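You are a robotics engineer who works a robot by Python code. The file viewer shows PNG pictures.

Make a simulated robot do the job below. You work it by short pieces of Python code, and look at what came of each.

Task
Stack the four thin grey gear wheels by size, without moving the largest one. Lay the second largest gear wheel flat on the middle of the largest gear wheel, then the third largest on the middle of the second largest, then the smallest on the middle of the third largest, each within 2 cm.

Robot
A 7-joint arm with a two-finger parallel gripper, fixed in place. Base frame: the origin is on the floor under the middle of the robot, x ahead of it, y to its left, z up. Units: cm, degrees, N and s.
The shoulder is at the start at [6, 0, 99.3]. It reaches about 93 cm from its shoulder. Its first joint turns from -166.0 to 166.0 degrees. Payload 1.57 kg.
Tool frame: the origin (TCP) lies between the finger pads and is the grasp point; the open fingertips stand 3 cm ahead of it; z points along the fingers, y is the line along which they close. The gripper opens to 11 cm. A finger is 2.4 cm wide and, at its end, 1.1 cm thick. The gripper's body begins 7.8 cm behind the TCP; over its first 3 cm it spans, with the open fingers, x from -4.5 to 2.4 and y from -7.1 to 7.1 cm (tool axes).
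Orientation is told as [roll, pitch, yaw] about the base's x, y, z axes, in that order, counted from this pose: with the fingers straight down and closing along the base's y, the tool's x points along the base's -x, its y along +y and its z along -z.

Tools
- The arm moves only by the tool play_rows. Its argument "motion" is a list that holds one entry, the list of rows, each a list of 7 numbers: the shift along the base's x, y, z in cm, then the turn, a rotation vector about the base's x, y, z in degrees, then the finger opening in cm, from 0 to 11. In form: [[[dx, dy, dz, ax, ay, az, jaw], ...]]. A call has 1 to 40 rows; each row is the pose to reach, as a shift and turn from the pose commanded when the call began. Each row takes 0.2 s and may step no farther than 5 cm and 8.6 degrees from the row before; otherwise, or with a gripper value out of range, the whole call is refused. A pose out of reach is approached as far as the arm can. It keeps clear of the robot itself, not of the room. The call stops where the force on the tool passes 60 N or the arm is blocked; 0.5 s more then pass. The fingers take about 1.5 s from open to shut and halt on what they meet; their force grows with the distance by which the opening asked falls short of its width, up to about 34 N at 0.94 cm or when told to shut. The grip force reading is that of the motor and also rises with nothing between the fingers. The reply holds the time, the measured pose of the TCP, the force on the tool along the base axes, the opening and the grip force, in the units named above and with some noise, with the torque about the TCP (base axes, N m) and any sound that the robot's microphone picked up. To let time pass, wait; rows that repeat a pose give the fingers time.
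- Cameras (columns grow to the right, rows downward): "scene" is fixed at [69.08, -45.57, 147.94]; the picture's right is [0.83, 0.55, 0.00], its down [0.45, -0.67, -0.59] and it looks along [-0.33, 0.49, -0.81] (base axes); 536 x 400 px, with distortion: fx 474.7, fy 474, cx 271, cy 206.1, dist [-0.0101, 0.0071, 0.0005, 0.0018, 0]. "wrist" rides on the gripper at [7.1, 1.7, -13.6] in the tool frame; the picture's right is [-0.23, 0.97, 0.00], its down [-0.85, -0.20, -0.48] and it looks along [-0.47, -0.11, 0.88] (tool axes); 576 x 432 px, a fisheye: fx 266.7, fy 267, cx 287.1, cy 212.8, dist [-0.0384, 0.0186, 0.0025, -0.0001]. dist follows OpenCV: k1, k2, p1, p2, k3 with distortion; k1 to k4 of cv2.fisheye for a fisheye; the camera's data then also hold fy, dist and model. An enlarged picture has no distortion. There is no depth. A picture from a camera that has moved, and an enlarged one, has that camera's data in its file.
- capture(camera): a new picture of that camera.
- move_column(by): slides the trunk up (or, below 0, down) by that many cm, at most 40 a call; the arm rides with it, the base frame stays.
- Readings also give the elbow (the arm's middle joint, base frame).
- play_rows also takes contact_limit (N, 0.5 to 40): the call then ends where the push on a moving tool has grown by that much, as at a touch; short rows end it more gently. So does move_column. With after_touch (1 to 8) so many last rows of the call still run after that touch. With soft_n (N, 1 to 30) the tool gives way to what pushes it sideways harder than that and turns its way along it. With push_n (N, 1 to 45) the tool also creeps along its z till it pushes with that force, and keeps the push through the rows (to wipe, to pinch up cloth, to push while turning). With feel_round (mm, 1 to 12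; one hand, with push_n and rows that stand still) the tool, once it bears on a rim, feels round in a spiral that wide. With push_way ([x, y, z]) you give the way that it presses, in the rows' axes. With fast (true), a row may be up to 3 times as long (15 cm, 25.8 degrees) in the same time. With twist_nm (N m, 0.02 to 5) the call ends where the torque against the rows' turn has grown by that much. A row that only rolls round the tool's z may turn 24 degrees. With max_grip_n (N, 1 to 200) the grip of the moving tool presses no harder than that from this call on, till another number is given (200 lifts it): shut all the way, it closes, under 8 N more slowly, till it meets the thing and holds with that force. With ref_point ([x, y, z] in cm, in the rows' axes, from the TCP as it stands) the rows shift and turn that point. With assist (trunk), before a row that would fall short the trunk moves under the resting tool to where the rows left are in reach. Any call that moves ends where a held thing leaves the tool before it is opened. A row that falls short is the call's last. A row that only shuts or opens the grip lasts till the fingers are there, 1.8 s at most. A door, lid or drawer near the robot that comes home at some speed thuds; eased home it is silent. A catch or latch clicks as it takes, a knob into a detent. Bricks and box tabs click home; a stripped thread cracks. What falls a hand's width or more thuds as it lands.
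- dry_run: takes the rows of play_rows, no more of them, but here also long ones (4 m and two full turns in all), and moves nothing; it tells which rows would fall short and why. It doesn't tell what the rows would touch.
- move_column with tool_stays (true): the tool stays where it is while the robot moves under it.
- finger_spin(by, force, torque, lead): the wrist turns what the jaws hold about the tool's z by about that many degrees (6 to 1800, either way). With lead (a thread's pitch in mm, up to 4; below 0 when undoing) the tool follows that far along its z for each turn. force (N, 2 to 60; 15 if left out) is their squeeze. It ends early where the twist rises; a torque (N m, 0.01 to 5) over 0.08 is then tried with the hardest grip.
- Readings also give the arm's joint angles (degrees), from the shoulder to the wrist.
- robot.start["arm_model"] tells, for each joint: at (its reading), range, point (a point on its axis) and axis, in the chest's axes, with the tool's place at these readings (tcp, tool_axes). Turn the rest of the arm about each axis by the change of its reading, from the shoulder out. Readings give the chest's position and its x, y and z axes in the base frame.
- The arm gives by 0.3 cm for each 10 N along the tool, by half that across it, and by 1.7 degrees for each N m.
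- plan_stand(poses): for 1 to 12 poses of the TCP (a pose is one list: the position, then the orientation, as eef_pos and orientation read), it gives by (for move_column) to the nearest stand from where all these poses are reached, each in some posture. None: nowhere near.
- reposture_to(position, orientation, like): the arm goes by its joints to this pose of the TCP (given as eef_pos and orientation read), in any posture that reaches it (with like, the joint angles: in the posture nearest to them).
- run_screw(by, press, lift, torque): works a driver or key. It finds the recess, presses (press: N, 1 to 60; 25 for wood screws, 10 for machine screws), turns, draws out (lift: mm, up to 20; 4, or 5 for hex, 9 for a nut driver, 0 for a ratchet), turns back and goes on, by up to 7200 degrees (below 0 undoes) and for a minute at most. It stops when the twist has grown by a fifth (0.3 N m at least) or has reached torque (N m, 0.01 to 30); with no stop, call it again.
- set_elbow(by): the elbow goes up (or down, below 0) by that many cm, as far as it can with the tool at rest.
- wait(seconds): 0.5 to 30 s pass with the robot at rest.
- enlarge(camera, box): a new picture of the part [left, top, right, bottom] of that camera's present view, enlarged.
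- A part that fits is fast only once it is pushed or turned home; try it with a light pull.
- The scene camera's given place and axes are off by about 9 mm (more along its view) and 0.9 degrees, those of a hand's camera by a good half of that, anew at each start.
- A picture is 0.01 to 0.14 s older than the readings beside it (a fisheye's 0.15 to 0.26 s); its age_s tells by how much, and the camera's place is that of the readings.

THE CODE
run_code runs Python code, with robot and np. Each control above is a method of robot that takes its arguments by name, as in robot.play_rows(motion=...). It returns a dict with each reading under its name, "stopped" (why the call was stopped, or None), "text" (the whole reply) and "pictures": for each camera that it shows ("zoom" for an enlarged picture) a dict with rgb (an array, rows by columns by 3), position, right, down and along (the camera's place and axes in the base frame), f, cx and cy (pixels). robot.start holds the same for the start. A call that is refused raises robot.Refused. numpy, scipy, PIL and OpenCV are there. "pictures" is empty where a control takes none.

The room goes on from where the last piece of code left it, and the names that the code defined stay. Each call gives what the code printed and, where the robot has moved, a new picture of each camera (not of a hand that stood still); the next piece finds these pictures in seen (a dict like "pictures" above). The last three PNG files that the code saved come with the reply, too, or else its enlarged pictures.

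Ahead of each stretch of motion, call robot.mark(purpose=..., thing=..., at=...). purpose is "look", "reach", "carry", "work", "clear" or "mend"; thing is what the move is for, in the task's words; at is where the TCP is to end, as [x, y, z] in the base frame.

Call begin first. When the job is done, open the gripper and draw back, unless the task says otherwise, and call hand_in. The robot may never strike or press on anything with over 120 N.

Request:
begin()

```text
The code runs in /workdir/runs/start0.
clock: 0.0
eef_pos: [45.21, 3.84, 99.36]
orientation: [0.0, 0.1, 0.0]
force: [0.3, -0.2, -0.9]
wrist_torque: [0.0, 0.02, -0.01]
width: 10.99
gripper_force: 0.0
joint angles: [-5.7, -4.5, 5.3, 105.4, 0.0, 73.8, 5.7]
elbow: [8.9, 0.02, 130.4]
trunk travel left (down, up): [-40.0, 19.0]
chest position: [-0.09, 0.0, 99.32]
chest axes: [[1.0, -0.0002, 0.0], [0.0002, 1.0, -0.0001], [0.0, 0.0001, 1.0]]
at 0 s; pictures: scene, wrist
```

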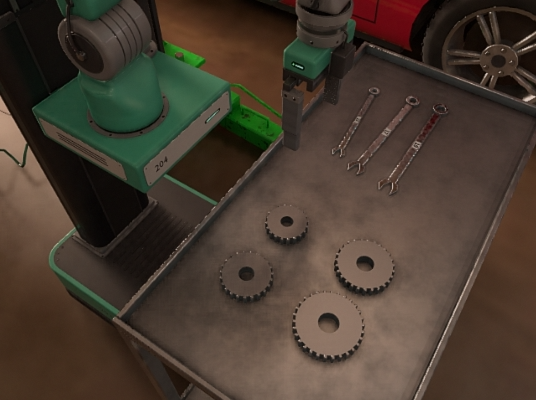

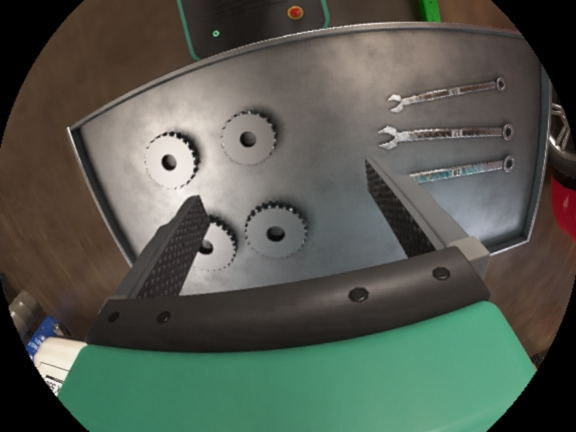

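```python
from PIL import Image
import cv2
print(robot.start.keys())
for k,v in robot.start['pictures'].items():
    print(k,{a:b for a,b in v.items() if a!='rgb'})
print(robot.start['arm_model'])
S0=robot.start['pictures']
z1=robot.enlarge(camera='scene',box=[205,185,415,375])
z2=robot.enlarge(camera='wrist',box=[130,95,330,285])
for z in (z1,z2):
    print(z['text'])
    print({a:b for a,b in z['pictures']['zoom'].items() if a!='rgb'}, z['pictures']['zoom']['rgb'].shape)
```

```text
dict_keys(['stopped', 'text', 'clock', 'eef_pos', 'orientation', 'force', 'wrist_torque', 'width', 'gripper_force', 'joint angles', 'elbow', 'trunk travel left (down, up)', 'chest position', 'chest axes', 'pictures', 'arm_model'])
scene {'position': array([ 69.08, -45.57, 147.94]), 'right': array([0.8331, 0.5531, 0.    ]), 'down': array([ 0.4474, -0.6739, -0.588 ]), 'along': array([-0.3252,  0.4899, -0.8089]), 'f': 474.7, 'cx': 271.0, 'cy': 206.1, 'fy': 474.0, 'dist': array([-0.0101,  0.0071,  0.0005,  0.0018,  0.    ]), 'model': 'radial', 'age_s': 0.058}
wrist {'position': array([ 38.06,   5.34, 113.  ]), 'right': array([0.2278, 0.9738, 0.0011]), 'down': array([ 0.8555, -0.2006,  0.4773]), 'along': array([ 0.465 , -0.1078, -0.8788]), 'f': 266.7, 'cx': 287.1, 'cy': 212.8, 'fy': 267.0, 'dist': array([-0.0384,  0.0186,  0.0025, -0.0001]), 'model': 'fisheye', 'age_s': 0.199}
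{'at': [-5.65, -4.47, 5.35, 105.37, -0.01, 73.75, 5.67], 'range': [[-164.0, 164.0], [-84.0, 118.0], [-26.0, 95.0], [2.0, 147.0], [-84.0, 84.0], [-115.0, 115.0], [-172.0, 172.0]], 'point': [[6.0, 0.0, -16.4], [6.0, -0.01, 0.01], [4.79, -0.13, 15.6], [8.72, 0.26, 31.18], [37.73, 3.13, 26.55], [45.12, 3.86, 24.39], [45.12, 3.87, 17.39]], 'axis': [[0.0, 0.0001, -1.0], [-0.0985, 0.9951, 0.0001], [-0.0985, 0.9951, 0.0001], [-0.0985, 0.9951, 0.0001], [-0.2784, -0.0275, -0.9601], [-0.0986, 0.9951, 0.0001], [0.0, 0.0001, -1.0]], 'slides': [False, False, False, False, False, False, False], 'tcp': [45.12, 3.87, 0.09], 'tool_axes': [[-1.0, 0.0002, 0.0], [0.0002, 1.0, 0.0001], [0.0, 0.0001, -1.0]]}
2.08 times; it has an f, cx and cy of its own
{'position': array([ 69.08, -45.57, 147.94]), 'right': array([0.8331, 0.5531, 0.    ]), 'down': array([ 0.4474, -0.6739, -0.588 ]), 'along': array([-0.3252,  0.4899, -0.8089]), 'f': 985.9, 'cx': 187.3, 'cy': 43.8, 'age_s': 0.058} (396, 536, 3)
2.36 times; it has an f, cx and cy of its own
{'position': array([ 38.06,   5.34, 113.  ]), 'right': array([0.2278, 0.9738, 0.0011]), 'down': array([ 0.8555, -0.2006,  0.4773]), 'along': array([ 0.465 , -0.1078, -0.8788]), 'f': 628.2, 'cx': 465.8, 'cy': 361.3, 'age_s': 0.199} (576, 576, 3)
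at 0 s; pictures: 002_zoom.png, 003_zoom.png
```

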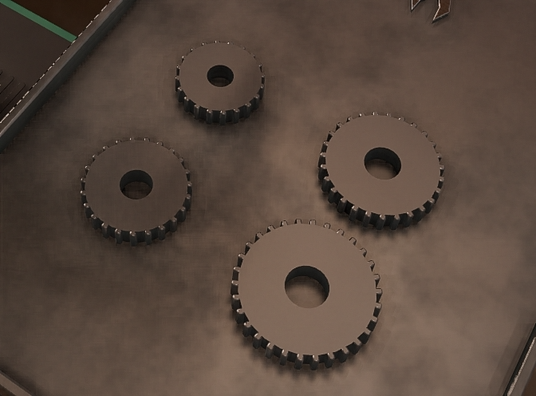

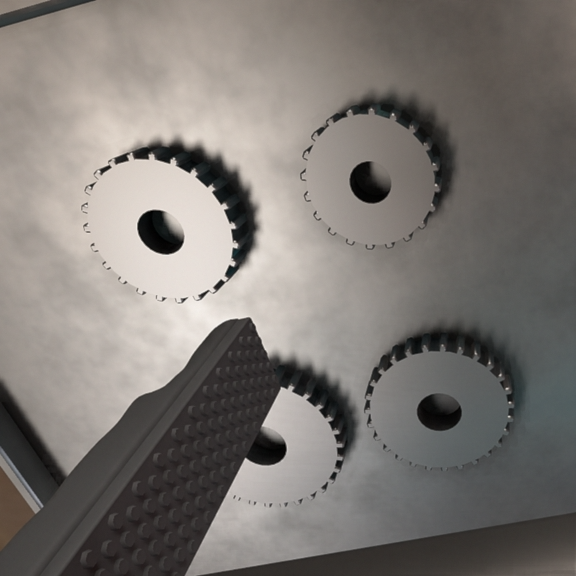

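```python
def ray(c,u,v):
    if c.get('model')=='fisheye':
        K=np.array([[c['f'],0,c['cx']],[0,c['fy'],c['cy']],[0,0,1]])
        x,y=cv2.fisheye.undistortPoints(np.array([[[u,v]]],float),K,np.array(c['dist']))[0,0]
    elif c.get('model')=='radial':
        K=np.array([[c['f'],0,c['cx']],[0,c['fy'],c['cy']],[0,0,1]])
        x,y=cv2.undistortPoints(np.array([[[u,v]]],float),K,np.array(c['dist']))[0,0]
    else:
        x=(u-c['cx'])/c['f']; y=(v-c['cy'])/c['f']
    d=c['right']*x+c['down']*y+c['along']
    return np.array(c['position']),d/np.linalg.norm(d)
def tri(rs):
    A=np.zeros((3,3));b=np.zeros(3)
    for o,d in rs:
        M=np.eye(3)-np.outer(d,d);A+=M;b+=M@o
    p=np.linalg.solve(A,b)
    return p,[np.linalg.norm(np.cross(p-o,d)) for o,d in rs]
def onz(c,u,v,z):
    o,d=ray(c,u,v);return o+d*(z-o[2])/d[2]
def proj(c,p):
    q=np.array(p,float)-c['position']
    q=np.stack([q@c['right'],q@c['down'],q@c['along']],-1)
    if c.get('model')=='fisheye':
        K=np.array([[c['f'],0,c['cx']],[0,c['fy'],c['cy']],[0,0,1]])
        return cv2.fisheye.projectPoints(q.reshape(-1,1,3),np.zeros(3),np.zeros(3),K,np.array(c['dist']))[0].reshape(-1,2)
    if c.get('model')=='radial':
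        K=np.array([[c['f'],0,c['cx']],[0,c['fy'],c['cy']],[0,0,1]])
        return cv2.projectPoints(q.reshape(-1,1,3),np.zeros(3),np.zeros(3),K,np.array(c['dist']))[0].reshape(-1,2)
    q=q.reshape(-1,3)
    return np.stack([c['cx']+c['f']*q[:,0]/q[:,2],c['cy']+c['f']*q[:,1]/q[:,2]],-1)
a=z1['pictures']['zoom'];b=z2['pictures']['zoom']
pts={'A':((307,286.5),(264,446)),'B':((382.5,163.5),(439,412)),'C':((136.5,184),(161,232)),'D':((220,75.5),(370.5,182))}
for k,(p,q) in pts.items():
    P,e=tri([ray(a,*p),ray(b,*q)]);print(k,P.round(2),np.round(e,2))
ZS={}
for k,box in dict(A=[283,280,373,370],B=[320,222,410,312],C=[201,230,291,320],D=[242,178,332,268]).items():
    ZS[k]=robot.enlarge(camera='scene',box=box)['pictures']['zoom']
    print(ZS[k]['rgb'].shape)
im=np.vstack([np.hstack([ZS['A']['rgb'],ZS['B']['rgb']]),np.hstack([ZS['C']['rgb'],ZS['D']['rgb']])])
Image.fromarray(np.clip(im*1.6,0,255).astype(np.uint8)).save('four.png')
```

```text
A [ 60.86 -15.51  75.57] [0.56 0.56]
B [60.82 -2.44 75.56] [0.68 0.68]
C [ 44.63 -15.65  75.28] [0.37 0.37]
D [44.57 -2.38 75.  ] [0.55 0.55]
(396, 536, 3)
(396, 536, 3)
(396, 536, 3)
(396, 536, 3)
at 0 s; pictures: four.png
```

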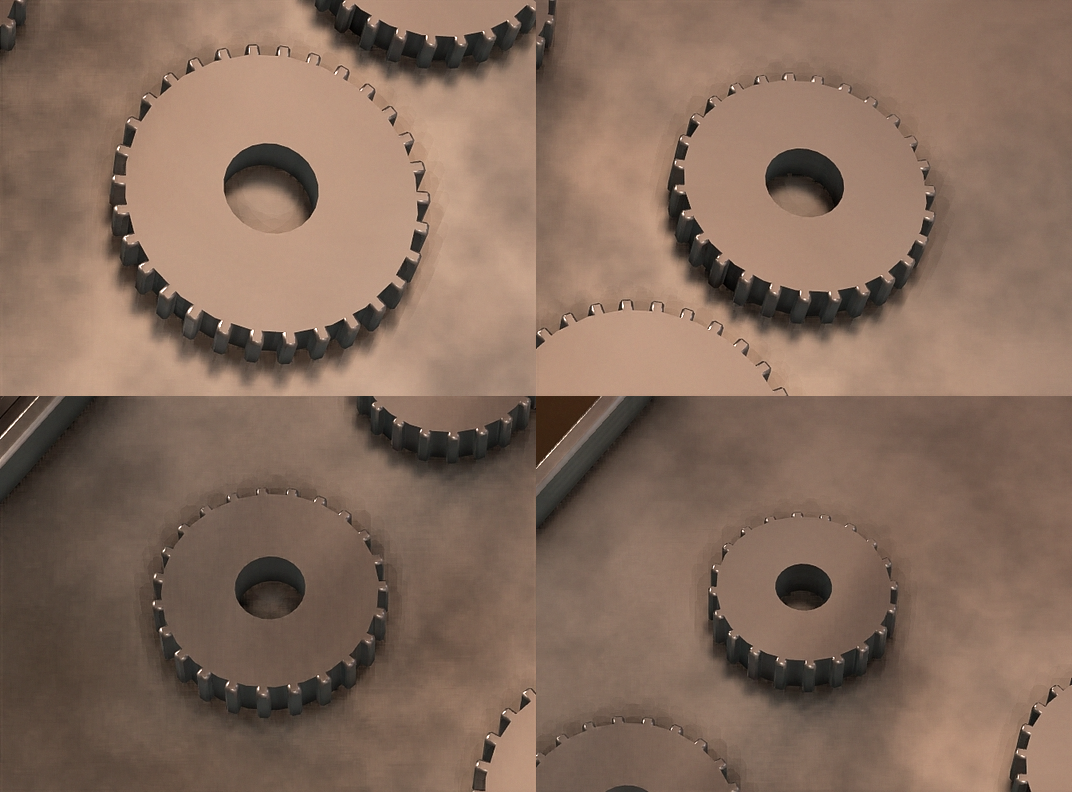

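```python
def circ(P):
    P=np.array(P)[:,:2];A=np.c_[2*P,np.ones(len(P))];s=np.linalg.lstsq(A,(P**2).sum(1),rcond=None)[0]
    r=np.sqrt(s[2]+s[0]**2+s[1]**2);return s[:2],r,np.std(np.linalg.norm(P-s[:2],axis=1))
tips={'A':[(252,45),(343,66),(411,133),(429,196),(418,259),(351,327),(288,342),(222,334),(140,271),(114,213),(117,147),(166,74)],
'B':[(790-536,73),(876-536,99),(929-536,161),(935-536,217),(889-536,284),(801-536,300),(720-536,267),(678-536,191),(692-536,115)],
'C':[(262,489-396),(349,513-396),(386,590-396),(369,647-396),(295,693-396),(231,692-396),(163,633-396),(155,576-396),(182,526-396)],
'D':[(797-536,513-396),(876-536,542-396),(896-536,587-396),(866-536,657-396),(808-536,668-396),(728-536,643-396),(711-536,590-396),(723-536,542-396)]}
for k in tips:
    for z in (75.3,):
        print(k,circ([onz(ZS[k],*p,z) for p in tips[k]]))
# thickness
for k,(t,bo) in dict(A=((271,143),(269,166)),B=((270,148),(265,173)),C=((270,160),(272,185)),D=((268,168),(268,193))).items():
    P=onz(ZS[k],*t,75.3)
    hs=np.arange(0,3,.02); uv=proj(ZS[k],P-np.outer(hs,[0,0,1]));print(k,hs[np.argmin(abs(uv[:,1]-bo[1]))])
zf=robot.enlarge(camera='scene',box=[255,40,375,160])['pictures']['zoom']
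tcp=np.array(robot.start['eef_pos'])
im=np.clip(zf['rgb']*1.8,0,255).astype(np.uint8).copy()
for sy in(-1,1):
  for dx in(-1.2,1.2):
    for dy in(5.5,6.6):
        u,v=proj(zf,tcp+[dx,sy*dy,-3])[0];cv2.circle(im,(int(u),int(v)),2,(255,255,0),-1)
Image.fromarray(im).resize((1072,792)).save('f.png')
im=S0['wrist']['rgb'].copy()
im=cv2.resize(im,None,fx=2,fy=2)
for sy in(-1,1):
  for dx in(-1.2,1.2):
    for dy in(5.5,6.6):
        u,v=proj(S0['wrist'],tcp+[dx,sy*dy,-3])[0];cv2.circle(im,(int(2*u+.5),int(2*v+.5)),2,(255,255,0),-1)
Image.fromarray(im).save('w.png')
```

```text
A (array([ 60.3481199 , -15.77454912]), np.float64(5.765459637554002), np.float64(0.038072176033792905))
B (array([60.35309577, -2.84379375]), np.float64(5.157789904188194), np.float64(0.04916288760061293))
C (array([ 44.34469523, -15.88875179]), np.float64(4.555492713017903), np.float64(0.029553158838679178))
D (array([44.31114801, -3.02865567]), np.float64(4.023073704687514), np.float64(0.12028939179074596))
A 2.14
B 2.04
C 2.08
D 1.9000000000000001
at 0 s; pictures: f.png, w.png
```

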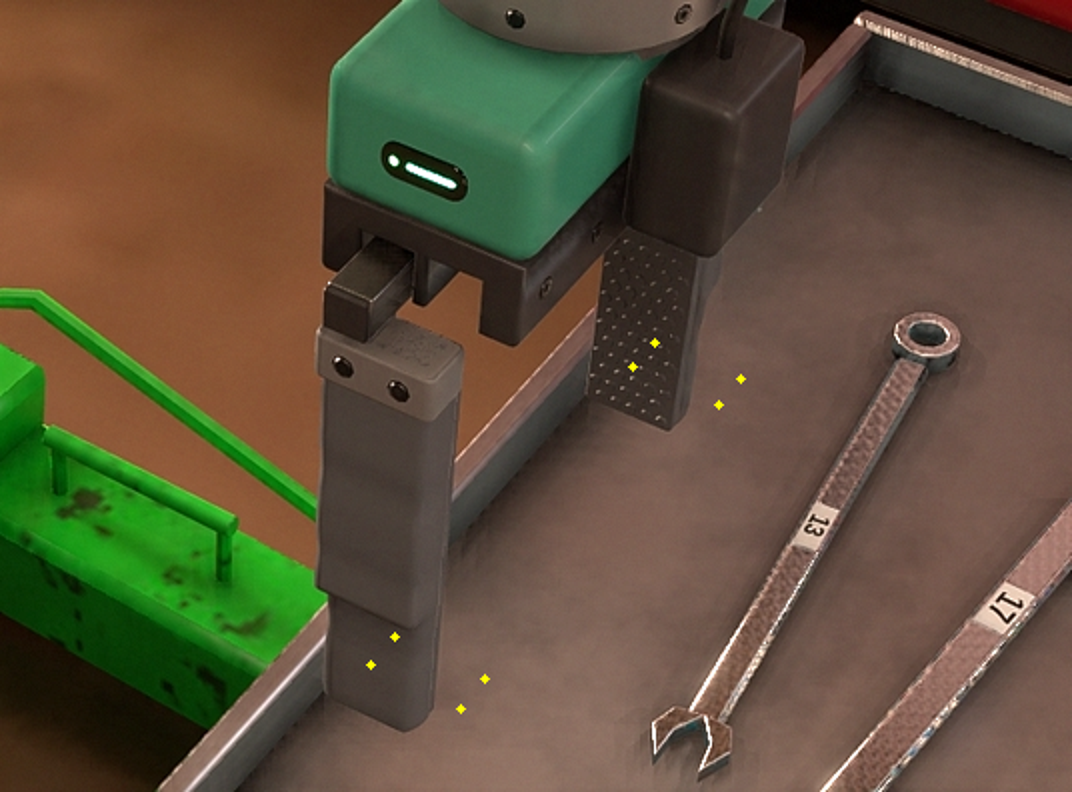

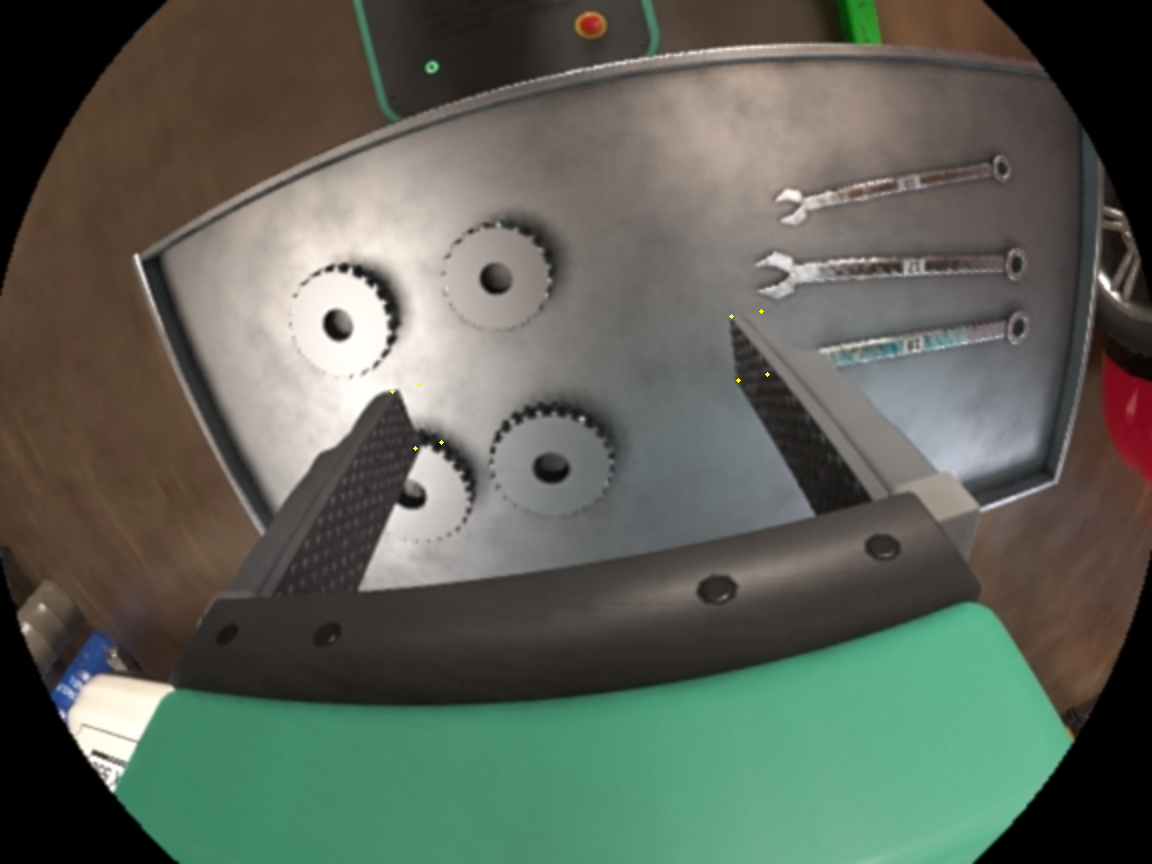

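```python
zl=robot.enlarge(camera='wrist',box=[160,175,240,255])['pictures']['zoom']
zr=robot.enlarge(camera='wrist',box=[335,140,415,220])['pictures']['zoom']
ims=[]
for z in (zl,zr):
    im=np.clip(255*(z['rgb']/255.)**0.7,0,255).astype(np.uint8).copy()
    for sy in(-1,1):
      for dx in(-1.2,1.2):
        for dy in(5.5,6.6):
            u,v=proj(z,tcp+[dx,sy*dy,-3])[0];cv2.circle(im,(int(u),int(v)),2,(255,255,0),-1)
    ims.append(im);print(im.shape)
Image.fromarray(np.hstack(ims)).save('w.png')
zn=robot.enlarge(camera='scene',box=[265,105,325,165])['pictures']['zoom']
zfar=robot.enlarge(camera='scene',box=[305,65,365,125])['pictures']['zoom']
Image.fromarray(np.hstack([(255*(z['rgb']/255.)**0.6).astype(np.uint8) for z in (zn,zfar)])).save('f.png')
```

```text
(576, 576, 3)
(576, 576, 3)
at 0 s; pictures: w.png, f.png
```

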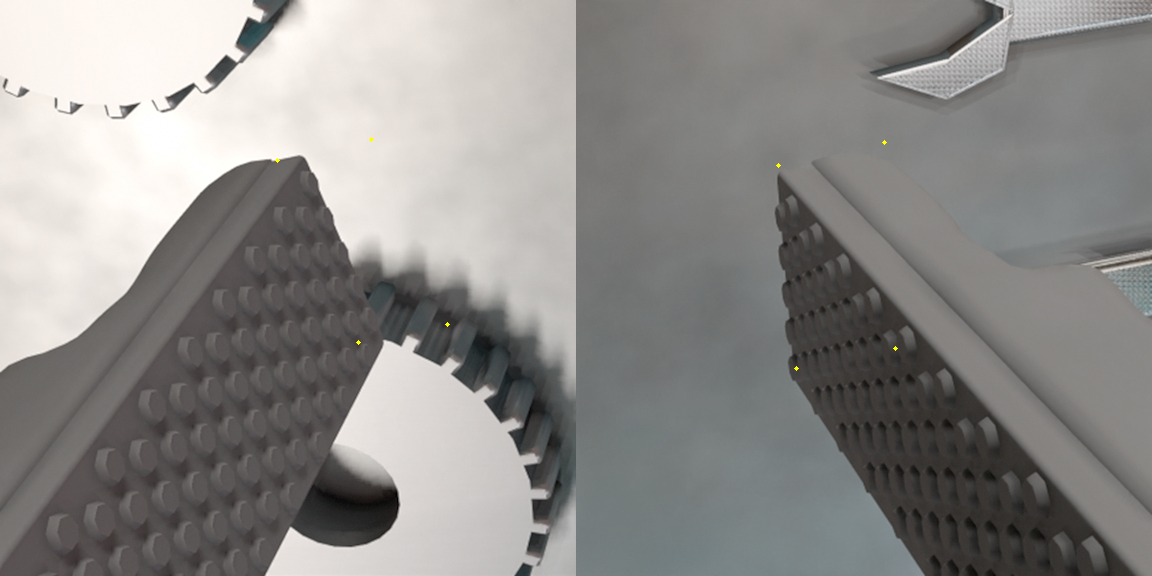

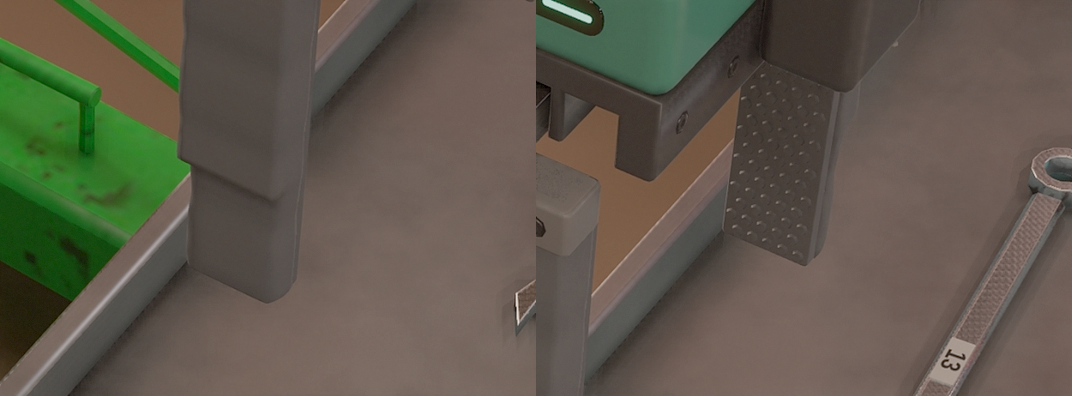

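```python
zs_w=robot.enlarge(camera='scene',box=[320,80,460,200])['pictures']['zoom']
zw_w=robot.enlarge(camera='wrist',box=[370,50,530,210])['pictures']['zoom']
ZW={}
for k,box in dict(B=[238,194,314,270],C=[133,122,209,198],D=[210,100,286,176],A=[170,207,246,283]).items():
    ZW[k]=robot.enlarge(camera='wrist',box=box)['pictures']['zoom']
Image.fromarray(np.vstack([np.hstack([ZW['A']['rgb'],ZW['B']['rgb']]),np.hstack([ZW['C']['rgb'],ZW['D']['rgb']])])).save('four.png')
Image.fromarray((255*(zs_w['rgb']/255.)**0.7).astype(np.uint8)).resize((1072,792),Image.BICUBIC).save('f.png')
Image.fromarray(zw_w['rgb']).resize((1152,1152),Image.BICUBIC).save('w.png')
print(zs_w['rgb'].shape,zw_w['rgb'].shape)
```

```text
(396, 536, 3) (576, 576, 3)
at 0 s; pictures: four.png, f.png, w.png
```

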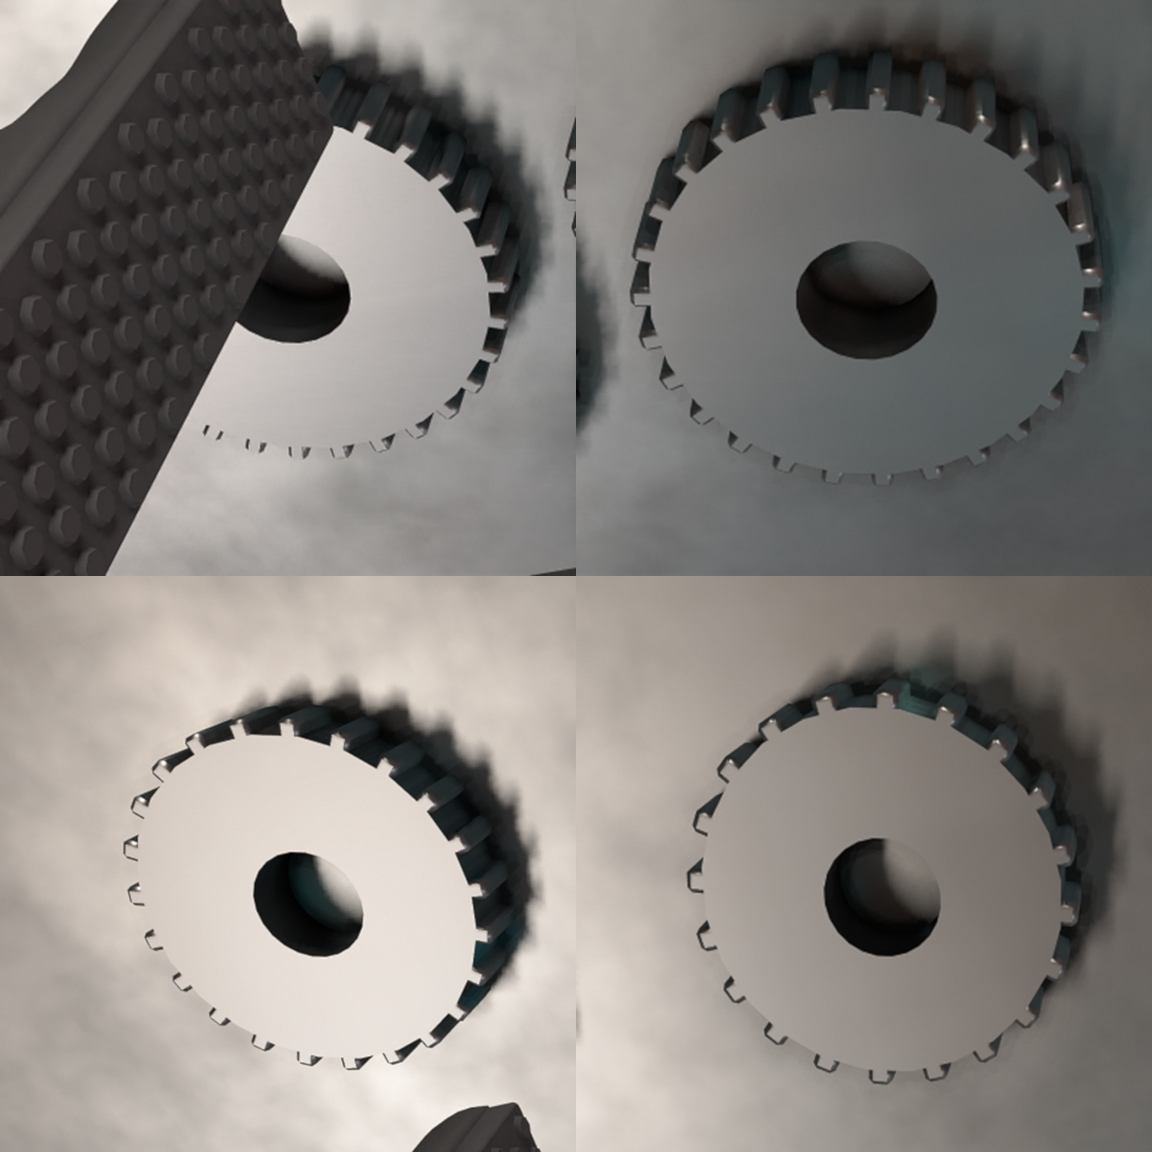

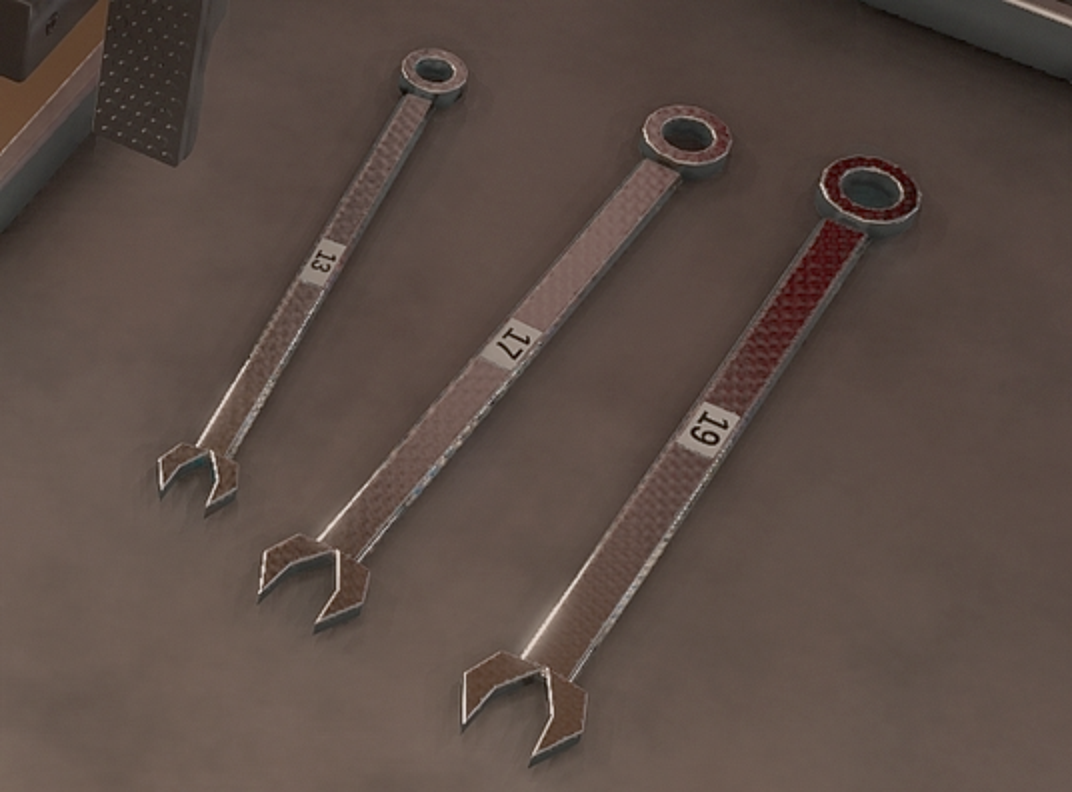

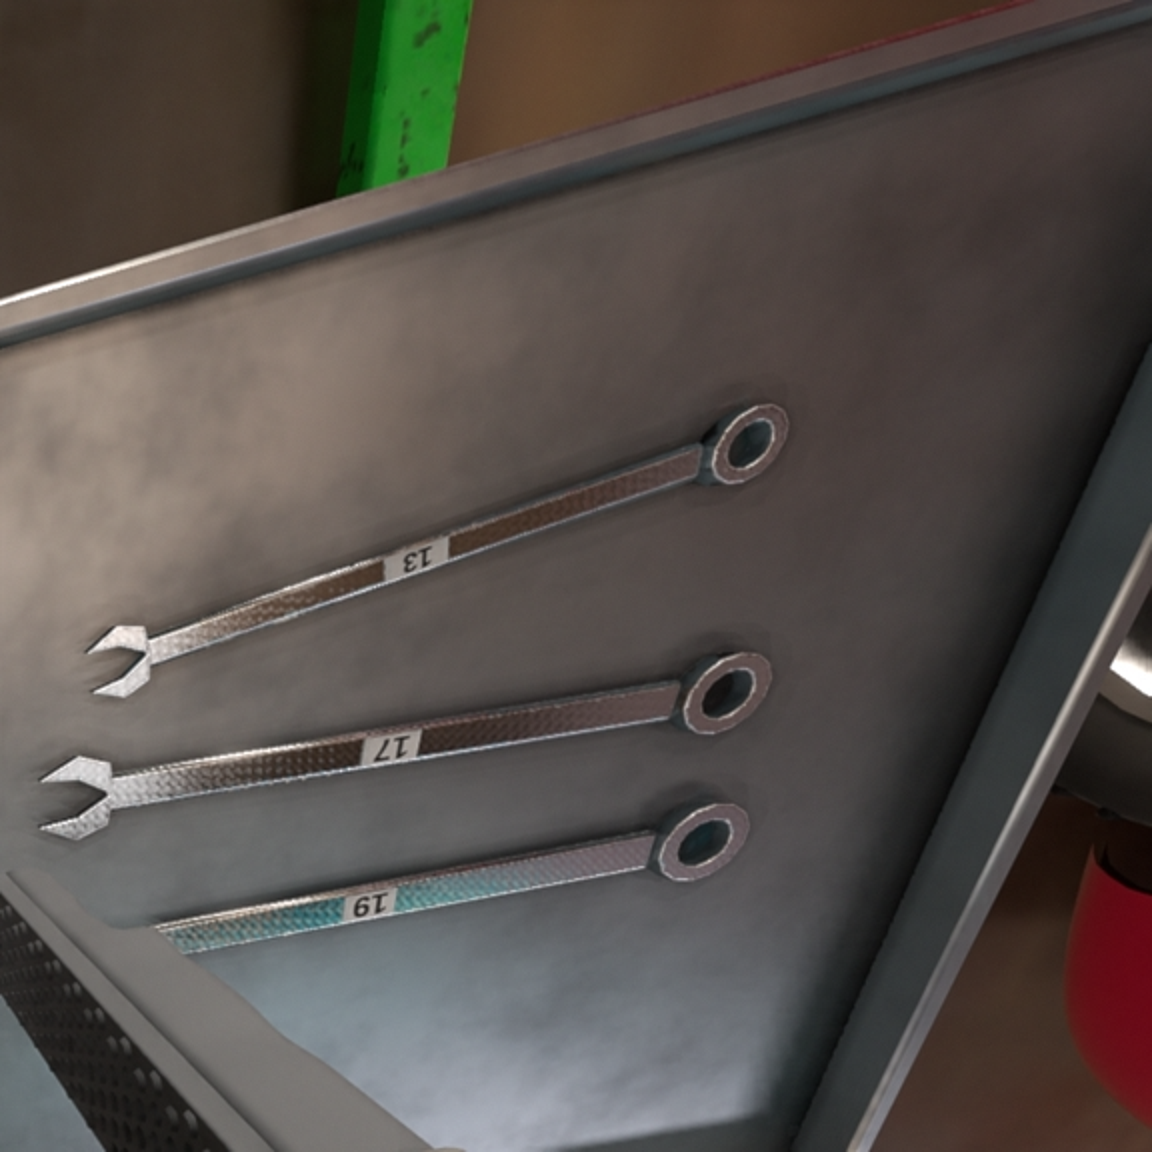

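```python
from scipy.optimize import least_squares
from scipy.spatial.transform import Rotation as Rot
R0=np.diag([-1.,1,-1])
def toolR(o): return Rot.from_euler('xyz',o,degrees=True).as_matrix()@R0
def corr(c,x,kind):
    c=dict(c);M=np.stack([c['right'],c['down'],c['along']],1)
    p=x[:6] if kind=='s' else x[6:12]
    c['position']=np.array(c['position'])+M@p[:3]
    M2=M@Rot.from_rotvec(np.radians(p[3:6])).as_matrix()
    c['right'],c['down'],c['along']=M2.T
    return c
h=lambda u,v:((u-.5)/2,(v-.5)/2)
OBS=[] # name, cam, kind, uv, sigma
for k,p in dict(A=(271,188),B=(804.5-536,182.5),C=(270,587.5-396),D=(803.5-536,587-396)).items(): OBS.append((k,ZS[k],'s',p,1.5))
for k,p in dict(A=(283,288),B=(866.5-576,300),C=(308.5,904-576),D=(882.5-576,897-576)).items(): OBS.append((k,ZW[k],'w',p,4 if k=='A' else 2))
for k,(p,q) in dict(r13=((434,70),(750,444)),r17=((687,134),(728,693)),r19=((870,188),(705,842)),l13=((324,262),(416,558)),l17=((513,345),(391,747)),l19=((708,430),(370,904)),
     t1=((161,490),(87,653)),t2=((206,507),(92,692)),t3=((259,594),(40,781)),t4=((315,624),(39,827))).items():
    OBS.append((k,zs_w,'s',h(*p),1.2));OBS.append((k,zw_w,'w',h(*q),1.2))
T0=(np.array(robot.start['eef_pos']),toolR(robot.start['orientation']))
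# finger corners: (tool pose, sx, sy, outer, cam, kind, uv, sigma, halfopening)
FOB=[(T0,1,-1,0,zl,'w',(302,155),5,5.5),(T0,-1,-1,0,zl,'w',(383,343),5,5.5),(T0,1,1,0,zr,'w',(202,172),5,5.5),(T0,-1,1,0,zr,'w',(217,378),8,5.5),
     (T0,1,1,0,zfar,'s',(724-536,232),3,5.5),(T0,-1,1,0,zfar,'s',(806-536,266),3,5.5),(T0,-1,-1,0,zn,'s',(297,279),5,5.5),
     (T0,-1,-1,1,zn,'s',(273,304),4,5.5),(T0,1,-1,1,zn,'s',(186,266),4,5.5)]
def solve(verbose=True):
    names=sorted({o[0] for o in OBS})
    P0=[tri([ray(o[1],*o[3]) for o in OBS if o[0]==n])[0] for n in names]
    x0=np.r_[np.zeros(12),0.1,1.15,3.0,0.9,np.ravel(P0)]
    def res(x):
        P=dict(zip(names,x[16:].reshape(-1,3)))
        r=[x[:3]/[.5,.5,.9],x[3:6]/.55,x[6:9]/[.3,.3,.5],x[9:12]/.35,[(x[12]-.1)/.12,(x[13]-1.15)/.08,(x[14]-3)/.15,(x[15]-.9)/.2]]
        for n,c,k,uv,s in OBS: r.append((proj(corr(c,x,k),P[n])[0]-uv)/s)
        for T,sx,sy,ou,c,k,uv,s,ho in FOB:
            p=T[0]+T[1]@[sx*x[13],sy*(ho+x[12]+ou*x[15]),x[14]]
            r.append((proj(corr(c,x,k),p)[0]-uv)/s)
        zs=np.array([P[n][2] for n in 'ABCD']);r.append((zs-zs.mean())/.08)
        return np.concatenate(r)
    s=least_squares(res,x0)
    sd=np.sqrt(np.diag(np.linalg.inv(s.jac.T@s.jac)))
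    P=dict(zip(names,s.x[16:].reshape(-1,3)));SD=dict(zip(names,sd[16:].reshape(-1,3)))
    if verbose:
        print('cost',s.cost,s.x[:16].round(2))
        for n in names: print(n,P[n].round(2),SD[n].round(2))
        print(s.fun[16:].round(1))
    return s.x,P
X,P=solve()
for k in tips:
    print(k,circ([onz(corr(ZS[k],X,'s'),*p,P[k][2]) for p in tips[k]]))
```

```text
cost 6.243546110204447 [ 0.12  0.2  -0.34  0.63  0.8  -0.16  0.47 -0.18  0.72 -0.03 -0.24 -0.29
  0.12  1.16  2.92  0.98]
A [ 61.18 -14.69  75.7 ] [0.21 0.21 0.32]
B [61.18 -1.59 75.72] [0.19 0.12 0.31]
C [ 45.05 -14.69  75.7 ] [0.11 0.21 0.31]
D [45.06 -1.6  75.72] [0.09 0.1  0.31]
l13 [43.   31.67 74.41] [0.14 0.4  0.46]
l17 [50.07 31.71 74.35] [0.14 0.38 0.43]
l19 [57.08 31.65 74.42] [0.19 0.37 0.42]
r13 [41.86 42.53 74.75] [0.16 0.6  0.55]
r17 [50.8  44.46 74.72] [0.17 0.57 0.49]
r19 [57.24 45.42 74.73] [0.21 0.55 0.47]
t1 [43.49 19.25 74.45] [0.12 0.23 0.39]
t2 [45.03 19.43 74.42] [0.12 0.23 0.39]
t3 [48.15 17.17 74.35] [0.12 0.2  0.38]
t4 [50.16 17.04 74.34] [0.13 0.2  0.38]
[-0.1 -0.1 -0.   0.1 -0.  -0.1  0.3  0.2  0.   0.3  0.1 -0.  -0.   0.1
 -0.1 -0.2  0.2 -0.2 -0.2 -0.1  0.1 -0.2 -0.2 -0.1  0.1 -0.2 -0.2 -0.1
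 -0.3  0.2  0.3  0.2 -0.1  0.   0.1  0.   0.1 -0.1 -0.2 -0.1 -0.   0.
  0.   0.  -0.1  0.   0.1  0.1  0.  -0.  -0.  -0.  -0.2  0.1  0.2  0.2
  0.1  0.2  0.  -0.3 -0.  -0.   0.3  0.  -0.1 -0.2  0.   0.4 -0.2  0.1
  0.1  0.5  0.2 -0.5 -0.2  0.1 -0.1  0.2]
A (array([ 61.13697685, -14.67497499]), np.float64(5.801323095952381), np.float64(0.039024994943601905))
B (array([61.19530144, -1.59319071]), np.float64(5.211861541049215), np.float64(0.04922483839307601))
C (array([ 45.11167888, -14.7311431 ]), np.float64(4.575029201073841), np.float64(0.03053817606884631))
D (array([45.09041206, -1.73232722]), np.float64(4.057239627643868), np.float64(0.118928258175759))
at 0 s; pictures: none, as the robot has not moved
```

```python
tb=[(880,100),(932,105),(982,120),(1025,148),(1060,185),(1080,228),(1092,272),(1090,316),(1078,358),(1052,396),(1020,430),(978,455),(931,472),(882,480),(833,478),(785,464),(740,442),(700,412),(670,378),(648,340),(641,297),(644,253),(658,210),(685,172),(725,138),(770,115),(823,103)]
Q=np.array([onz(corr(ZW['B'],X,'w'),u-576,v,P['B'][2]) for u,v in tb]);c,r,_=circ(Q)
ang=np.degrees(np.arctan2(Q[:,1]-c[1],Q[:,0]-c[0]));print(c,r,np.sort(ang).round(1))
ph=np.degrees(np.angle(np.exp(1j*27*np.radians(ang)).mean()))/27
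cands=ph+np.arange(-54,54)*180/27-90
YAW=cands[np.argmin(abs(cands+40))];print('yaw',YAW)
CMD=dict(p=np.array([45.17,3.85,99.38]),yaw=0.)
def sm(t): return t*t*(3-2*t)
def rows_to(p,yaw,n,jaw,jaw0=None):
    jaw0=jaw if jaw0 is None else jaw0
    return [[*((np.array(p)-CMD['p'])*sm(i/n)),0,0,(yaw-CMD['yaw'])*sm(i/n),jaw0+(jaw-jaw0)*sm(i/n)] for i in range(1,n+1)]
def play(rows,**kw):
    rows=[[float(v) for v in r] for r in rows]
    r=robot.play_rows(motion=[rows],**kw)
    if r['stopped'] is None:
        CMD['p']=CMD['p']+np.array(rows[-1][:3]);CMD['yaw']+=rows[-1][5]
    else:
        CMD['p']=np.array(r['eef_pos'])
    print(r['text']);print('CMD',CMD)
    return r
tgt=np.array([P['B'][0],P['B'][1],81.5])
rows=rows_to(tgt,YAW,11,11)
print(robot.dry_run(motion=[[[float(v) for v in r] for r in rows]])['text'])
robot.mark(purpose='reach',thing='second largest gear wheel',at=[float(tgt[0]),float(tgt[1]),77.0])
r1=play(rows)
```

```text
[61.13026941 -1.56287259] 4.9990530774215625 [-169.9 -156.9 -142.8 -129.7 -116.4 -103.1  -90.1  -77.3  -64.3  -50.3
  -36.6  -23.2  -10.3    3.    16.8   30.7   44.5   58.3   71.7   85.
   98.4  111.6  125.   137.7  150.2  162.8  176.7]
yaw -39.58426842467674
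every row is in reach
clock: 2.7
eef_pos: [61.15, -1.69, 81.32]
orientation: [0.0, 0.0, -39.5]
force: [0.2, 0.3, 0.2]
wrist_torque: [0.01, -0.02, 0.01]
width: 10.99
gripper_force: 0.0
joint angles: [1.8, 31.9, 10.4, 78.8, 0.0, 58.8, 37.7]
elbow: [27.72, -0.4, 121.73]
joints allow a turn about the tool's z of: [130.0, -210.0]
trunk travel left (down, up): [-40.0, 19.0]
chest position: [-0.1, -0.02, 99.32]
chest axes: [[1.0, 0.0, 0.0001], [0.0, 1.0, 0.0001], [-0.0001, -0.0001, 1.0]]
CMD {'p': array([61.17742463, -1.59018449, 81.5       ]), 'yaw': -39.58426842467674}
at 3 s; pictures: scene, wrist
```

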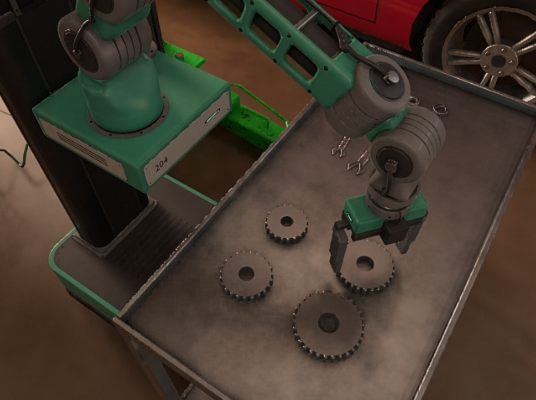

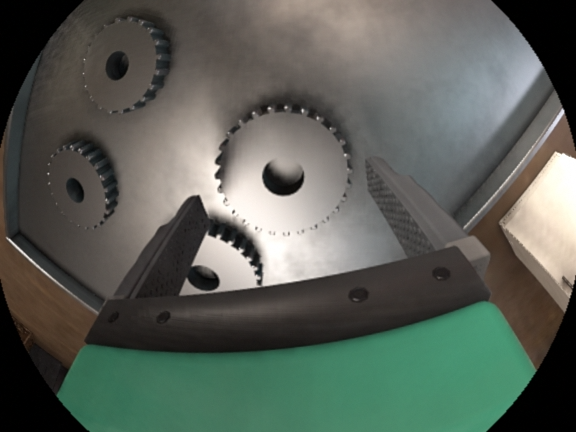

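```python
T1=(np.array(r1['eef_pos']),toolR(r1['orientation']))
W1={}
for k,box in dict(B=[205,95,365,255],C=[45,155,105,225],D=[85,33,149,97],A=[175,250,235,310]).items():
    W1[k]=robot.enlarge(camera='wrist',box=box)['pictures']['zoom']
    print(k,W1[k]['rgb'].shape,proj(corr(W1[k],X,'w'),P[k]))
zs1=robot.enlarge(camera='scene',box=[322,215,432,300])['pictures']['zoom']
g=lambda z,ga=.7:(255*(z['rgb']/255.)**ga).astype(np.uint8)
Image.fromarray(np.vstack([np.hstack([g(W1['A']),g(W1['B'])]),np.hstack([g(W1['C']),g(W1['D'])])])).save('four.png')
im=cv2.resize(g(zs1),None,fx=2,fy=2,interpolation=cv2.INTER_CUBIC)
for sx in(-1,1):
  for sy in(-1,1):
    for ou in(0,1):
        p=T1[0]+T1[1]@[sx*X[13],sy*(5.5+X[12]+ou*X[15]),X[14]]
        u,v=proj(corr(zs1,X,'s'),p)[0];cv2.circle(im,(int(2*u+.5),int(2*v+.5)),2,(255,255,0),-1);print(sx,sy,ou,round(2*u+.5),round(2*v+.5))
Image.fromarray(im).save('f.png')
```

```text
B (576, 576, 3) [[289.04029162 304.71196953]]
C (576, 576, 3) [[339.47182401 298.42394847]]
D (576, 576, 3) [[351.59863482 333.1297624 ]]
A (576, 576, 3) [[304.74537985 238.38596888]]
-1 -1 0 187 515
-1 -1 1 136 529
-1 1 0 753 358
-1 1 1 801 345
1 -1 0 138 407
1 -1 1 88 420
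1 1 0 697 256
1 1 1 744 243
at 3 s; pictures: four.png, f.png
```

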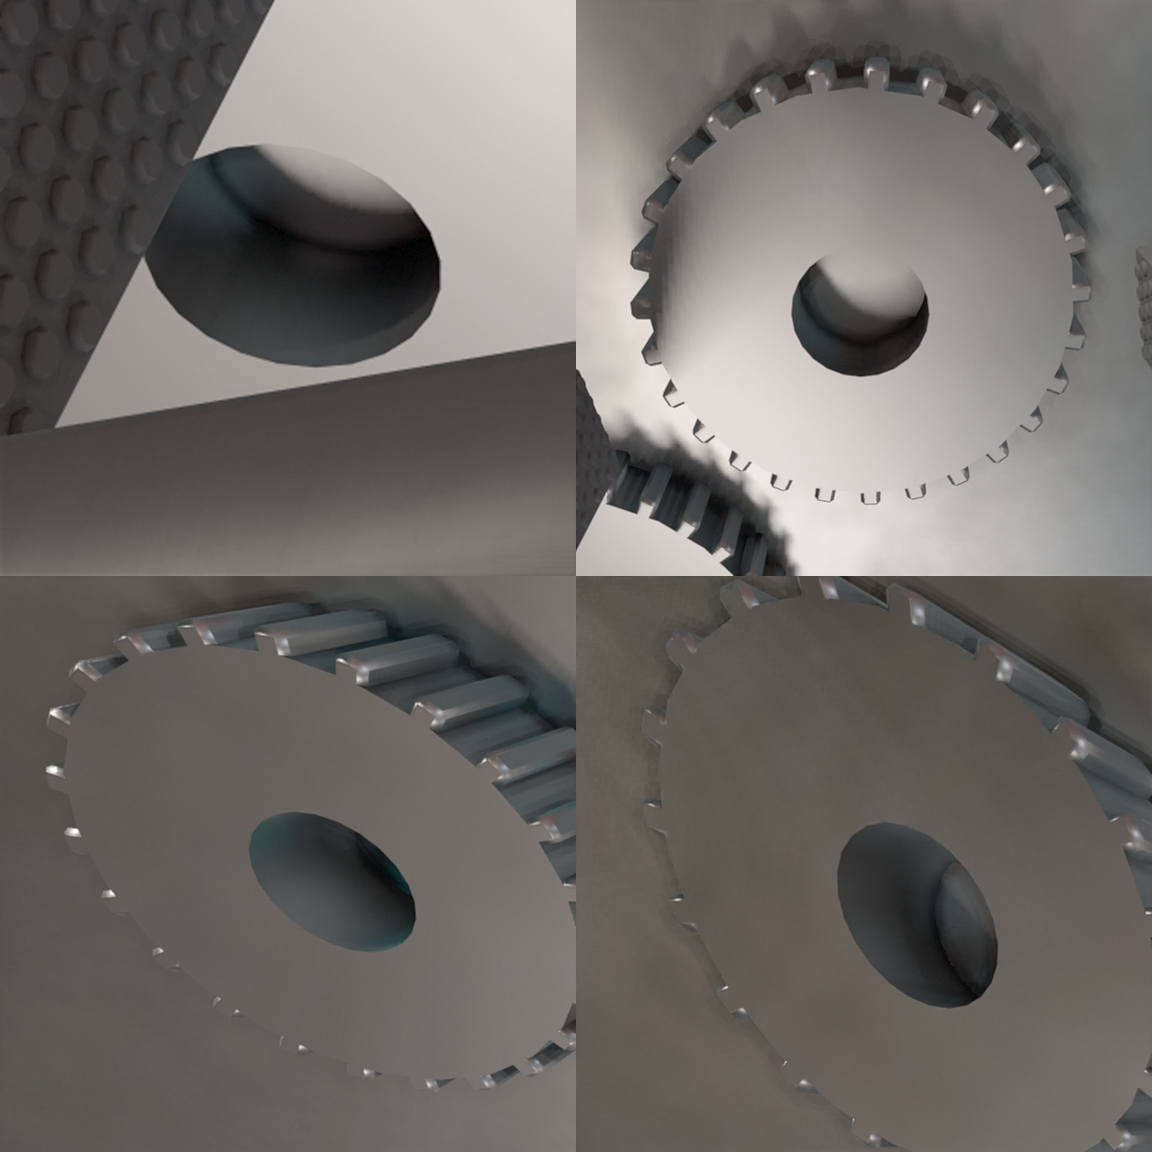

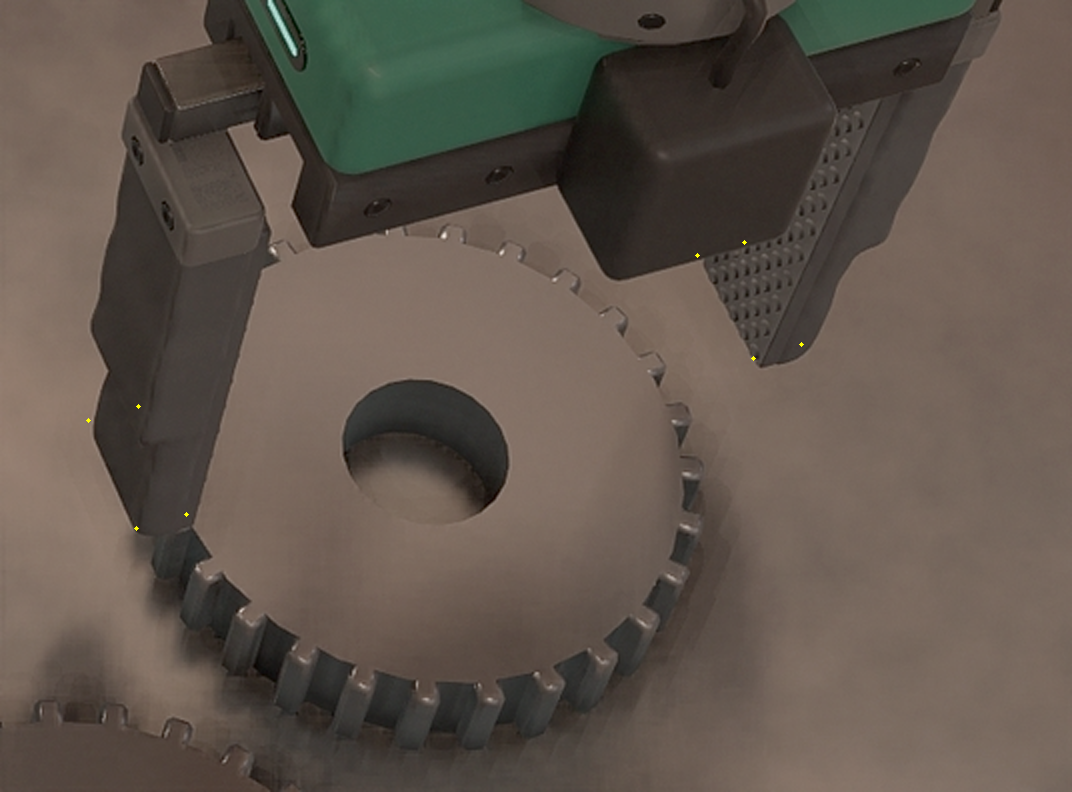

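```python
def hubuv(c,kind,rim,z):
    cc=corr(c,X,kind);ce,r,e=circ([onz(cc,u,v,z) for u,v in rim]);uv=proj(cc,[ce[0],ce[1],z])[0];print(ce.round(2),round(r,2),round(e,3),uv.round(1));return tuple(uv)
rims=dict(A=[(145,257),(192,160),(260,144),(330,155),(415,210),(441,275),(420,330),(320,367),(240,355),(170,308)],
B=[(792-576,312),(800-576,283),(820-576,260),(910-576,266),(929-576,312),(912-576,355),(861-576,376),(810-576,356)],
C=[(249,850-576),(262,822-576),(300,812-576),(358,832-576),(400,872-576),(416,915-576),(398,944-576),(366,951-576),(310,933-576),(265,891-576)],
D=[(837-576,880-576),(850-576,836-576),(885-576,822-576),(940-576,842-576),(985-576,900-576),(998-576,950-576),(982-576,995-576),(950-576,1008-576),(890-576,982-576),(850-576,932-576)])
for k in 'ABCD':
    OBS.append((k,W1[k],'w',hubuv(W1[k],'w',rims[k],P[k][2]),2 if k=='B' else 6))
FOB+= [(T1,-1,1,0,zs1,'s',h(760,367),2,5.5),(T1,-1,-1,0,zs1,'s',h(193,527),2.5,5.5),(T1,-1,-1,1,zs1,'s',h(140,537),3,5.5),(T1,1,-1,1,zs1,'s',h(92,432),3,5.5)]
X,P=solve()
tb1=[(877,62),(931,76),(986,102),(1031,138),(1066,184),(1086,238),(1091,293),(1084,344),(1066,390),(1038,430),(1002,462),(962,484),(917,499),(870,504),(824,502),(778,490),(735,468),(697,439),(666,402)]
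print(circ([onz(corr(W1['B'],X,'w'),u-576,v,P['B'][2]) for u,v in tb1]))
for k in tips:
    print(k,circ([onz(corr(ZS[k],X,'s'),*p,P[k][2]) for p in tips[k]]))
def height(c,kind,t,bo,z):
    cc=corr(c,X,kind);p=onz(cc,*t,z);hs=np.arange(0,3,.01);uv=proj(cc,p-np.outer(hs,[0,0,1]));d=np.linalg.norm(uv-bo,axis=1);return hs[d.argmin()],d.min()
print(height(zs1,'s',h(420,380),h(408,433),P['B'][2]))
print(height(zs1,'s',h(424,697),h(411,749),P['B'][2]))
print(height(W1['C'],'w',(283,640-576),(385,620-576),P['C'][2]))
print('B in tool',T1[1].T@(P['B']-T1[0]))
```

```text
[ 61.23 -15.08] 1.77 0.014 [292. 260.]
[61.24 -1.83] 1.57 0.013 [284.9 314.4]
[ 45.01 -14.96] 1.38 0.008 [333.7 307.8]
[44.98 -1.81] 1.21 0.008 [342.5 342.2]
cost 11.172253996519121 [ 0.15  0.07  0.11  0.63  0.8  -0.09  0.53 -0.29  0.62 -0.42 -0.47 -0.25
  0.13  1.17  2.91  0.92]
A [ 61.09 -14.72  76.15] [0.06 0.06 0.16]
B [61.12 -1.7  76.12] [0.04 0.04 0.17]
C [ 45.07 -14.67  76.08] [0.07 0.07 0.17]
D [45.1  -1.66 76.06] [0.06 0.06 0.16]
l13 [43.1  31.28 74.78] [0.11 0.25 0.34]
l17 [50.11 31.34 74.7 ] [0.11 0.22 0.3 ]
l19 [57.06 31.27 74.77] [0.12 0.21 0.29]
r13 [42.01 41.93 75.17] [0.13 0.39 0.42]
r17 [50.85 43.9  75.09] [0.14 0.34 0.36]
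r19 [57.23 44.87 75.09] [0.15 0.32 0.34]
t1 [43.57 19.03 74.77] [0.09 0.15 0.27]
t2 [45.09 19.21 74.74] [0.09 0.15 0.26]
t3 [48.18 16.96 74.67] [0.09 0.14 0.25]
t4 [50.18 16.83 74.66] [0.09 0.14 0.25]
[-0.1  0.3  0.6  0.3 -0.4 -0.1  0.3  0.  -0.1  0.3 -0.3  0.1  0.2  0.5
 -0.2  0.2 -0.   0.   0.   0.  -0.   0.   0.   0.   0.1 -0.1 -0.1 -0.1
 -0.3  0.2  0.3  0.2 -0.   0.   0.   0.   0.2 -0.2 -0.3 -0.2  0.1 -0.
 -0.1 -0.1 -0.   0.   0.   0.   0.1 -0.  -0.1 -0.1 -0.   0.   0.   0.
  0.2 -0.6 -0.2 -0.6 -0.3 -0.2 -0.4 -0.5  0.6  0.4  0.6 -0.3  0.   0.1
  0.4  0.1 -0.1 -0.3  0.3  0.3 -0.4  0.7  0.2  0.8 -0.  -0.2 -0.  -0.4
 -0.8 -0.6  0.1  0.1  0.1 -0.7  0.6  0.2 -0.3 -0.5]
(array([61.12923468, -1.71273924]), np.float64(5.193862213721236), np.float64(0.02304539709858424))
A (array([ 61.03657012, -14.69476516]), np.float64(5.740879874652585), np.float64(0.03817140732251653))
B (array([61.10329626, -1.72038406]), np.float64(5.160614674540007), np.float64(0.04870050082326162))
C (array([ 45.14841065, -14.69611927]), np.float64(4.533144817312446), np.float64(0.030233009581652644))
D (array([45.13110741, -1.79774071]), np.float64(4.021622878949534), np.float64(0.11805602899481984))
(np.float64(1.92), np.float64(2.616577879437754))
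(np.float64(2.0100000000000002), np.float64(3.0215899999377536))
(np.float64(1.87), np.float64(0.38467342240775887))
B in tool [ 0.01276401 -0.02887345  5.19604866]
at 3 s; pictures: none, as the robot has not moved
```

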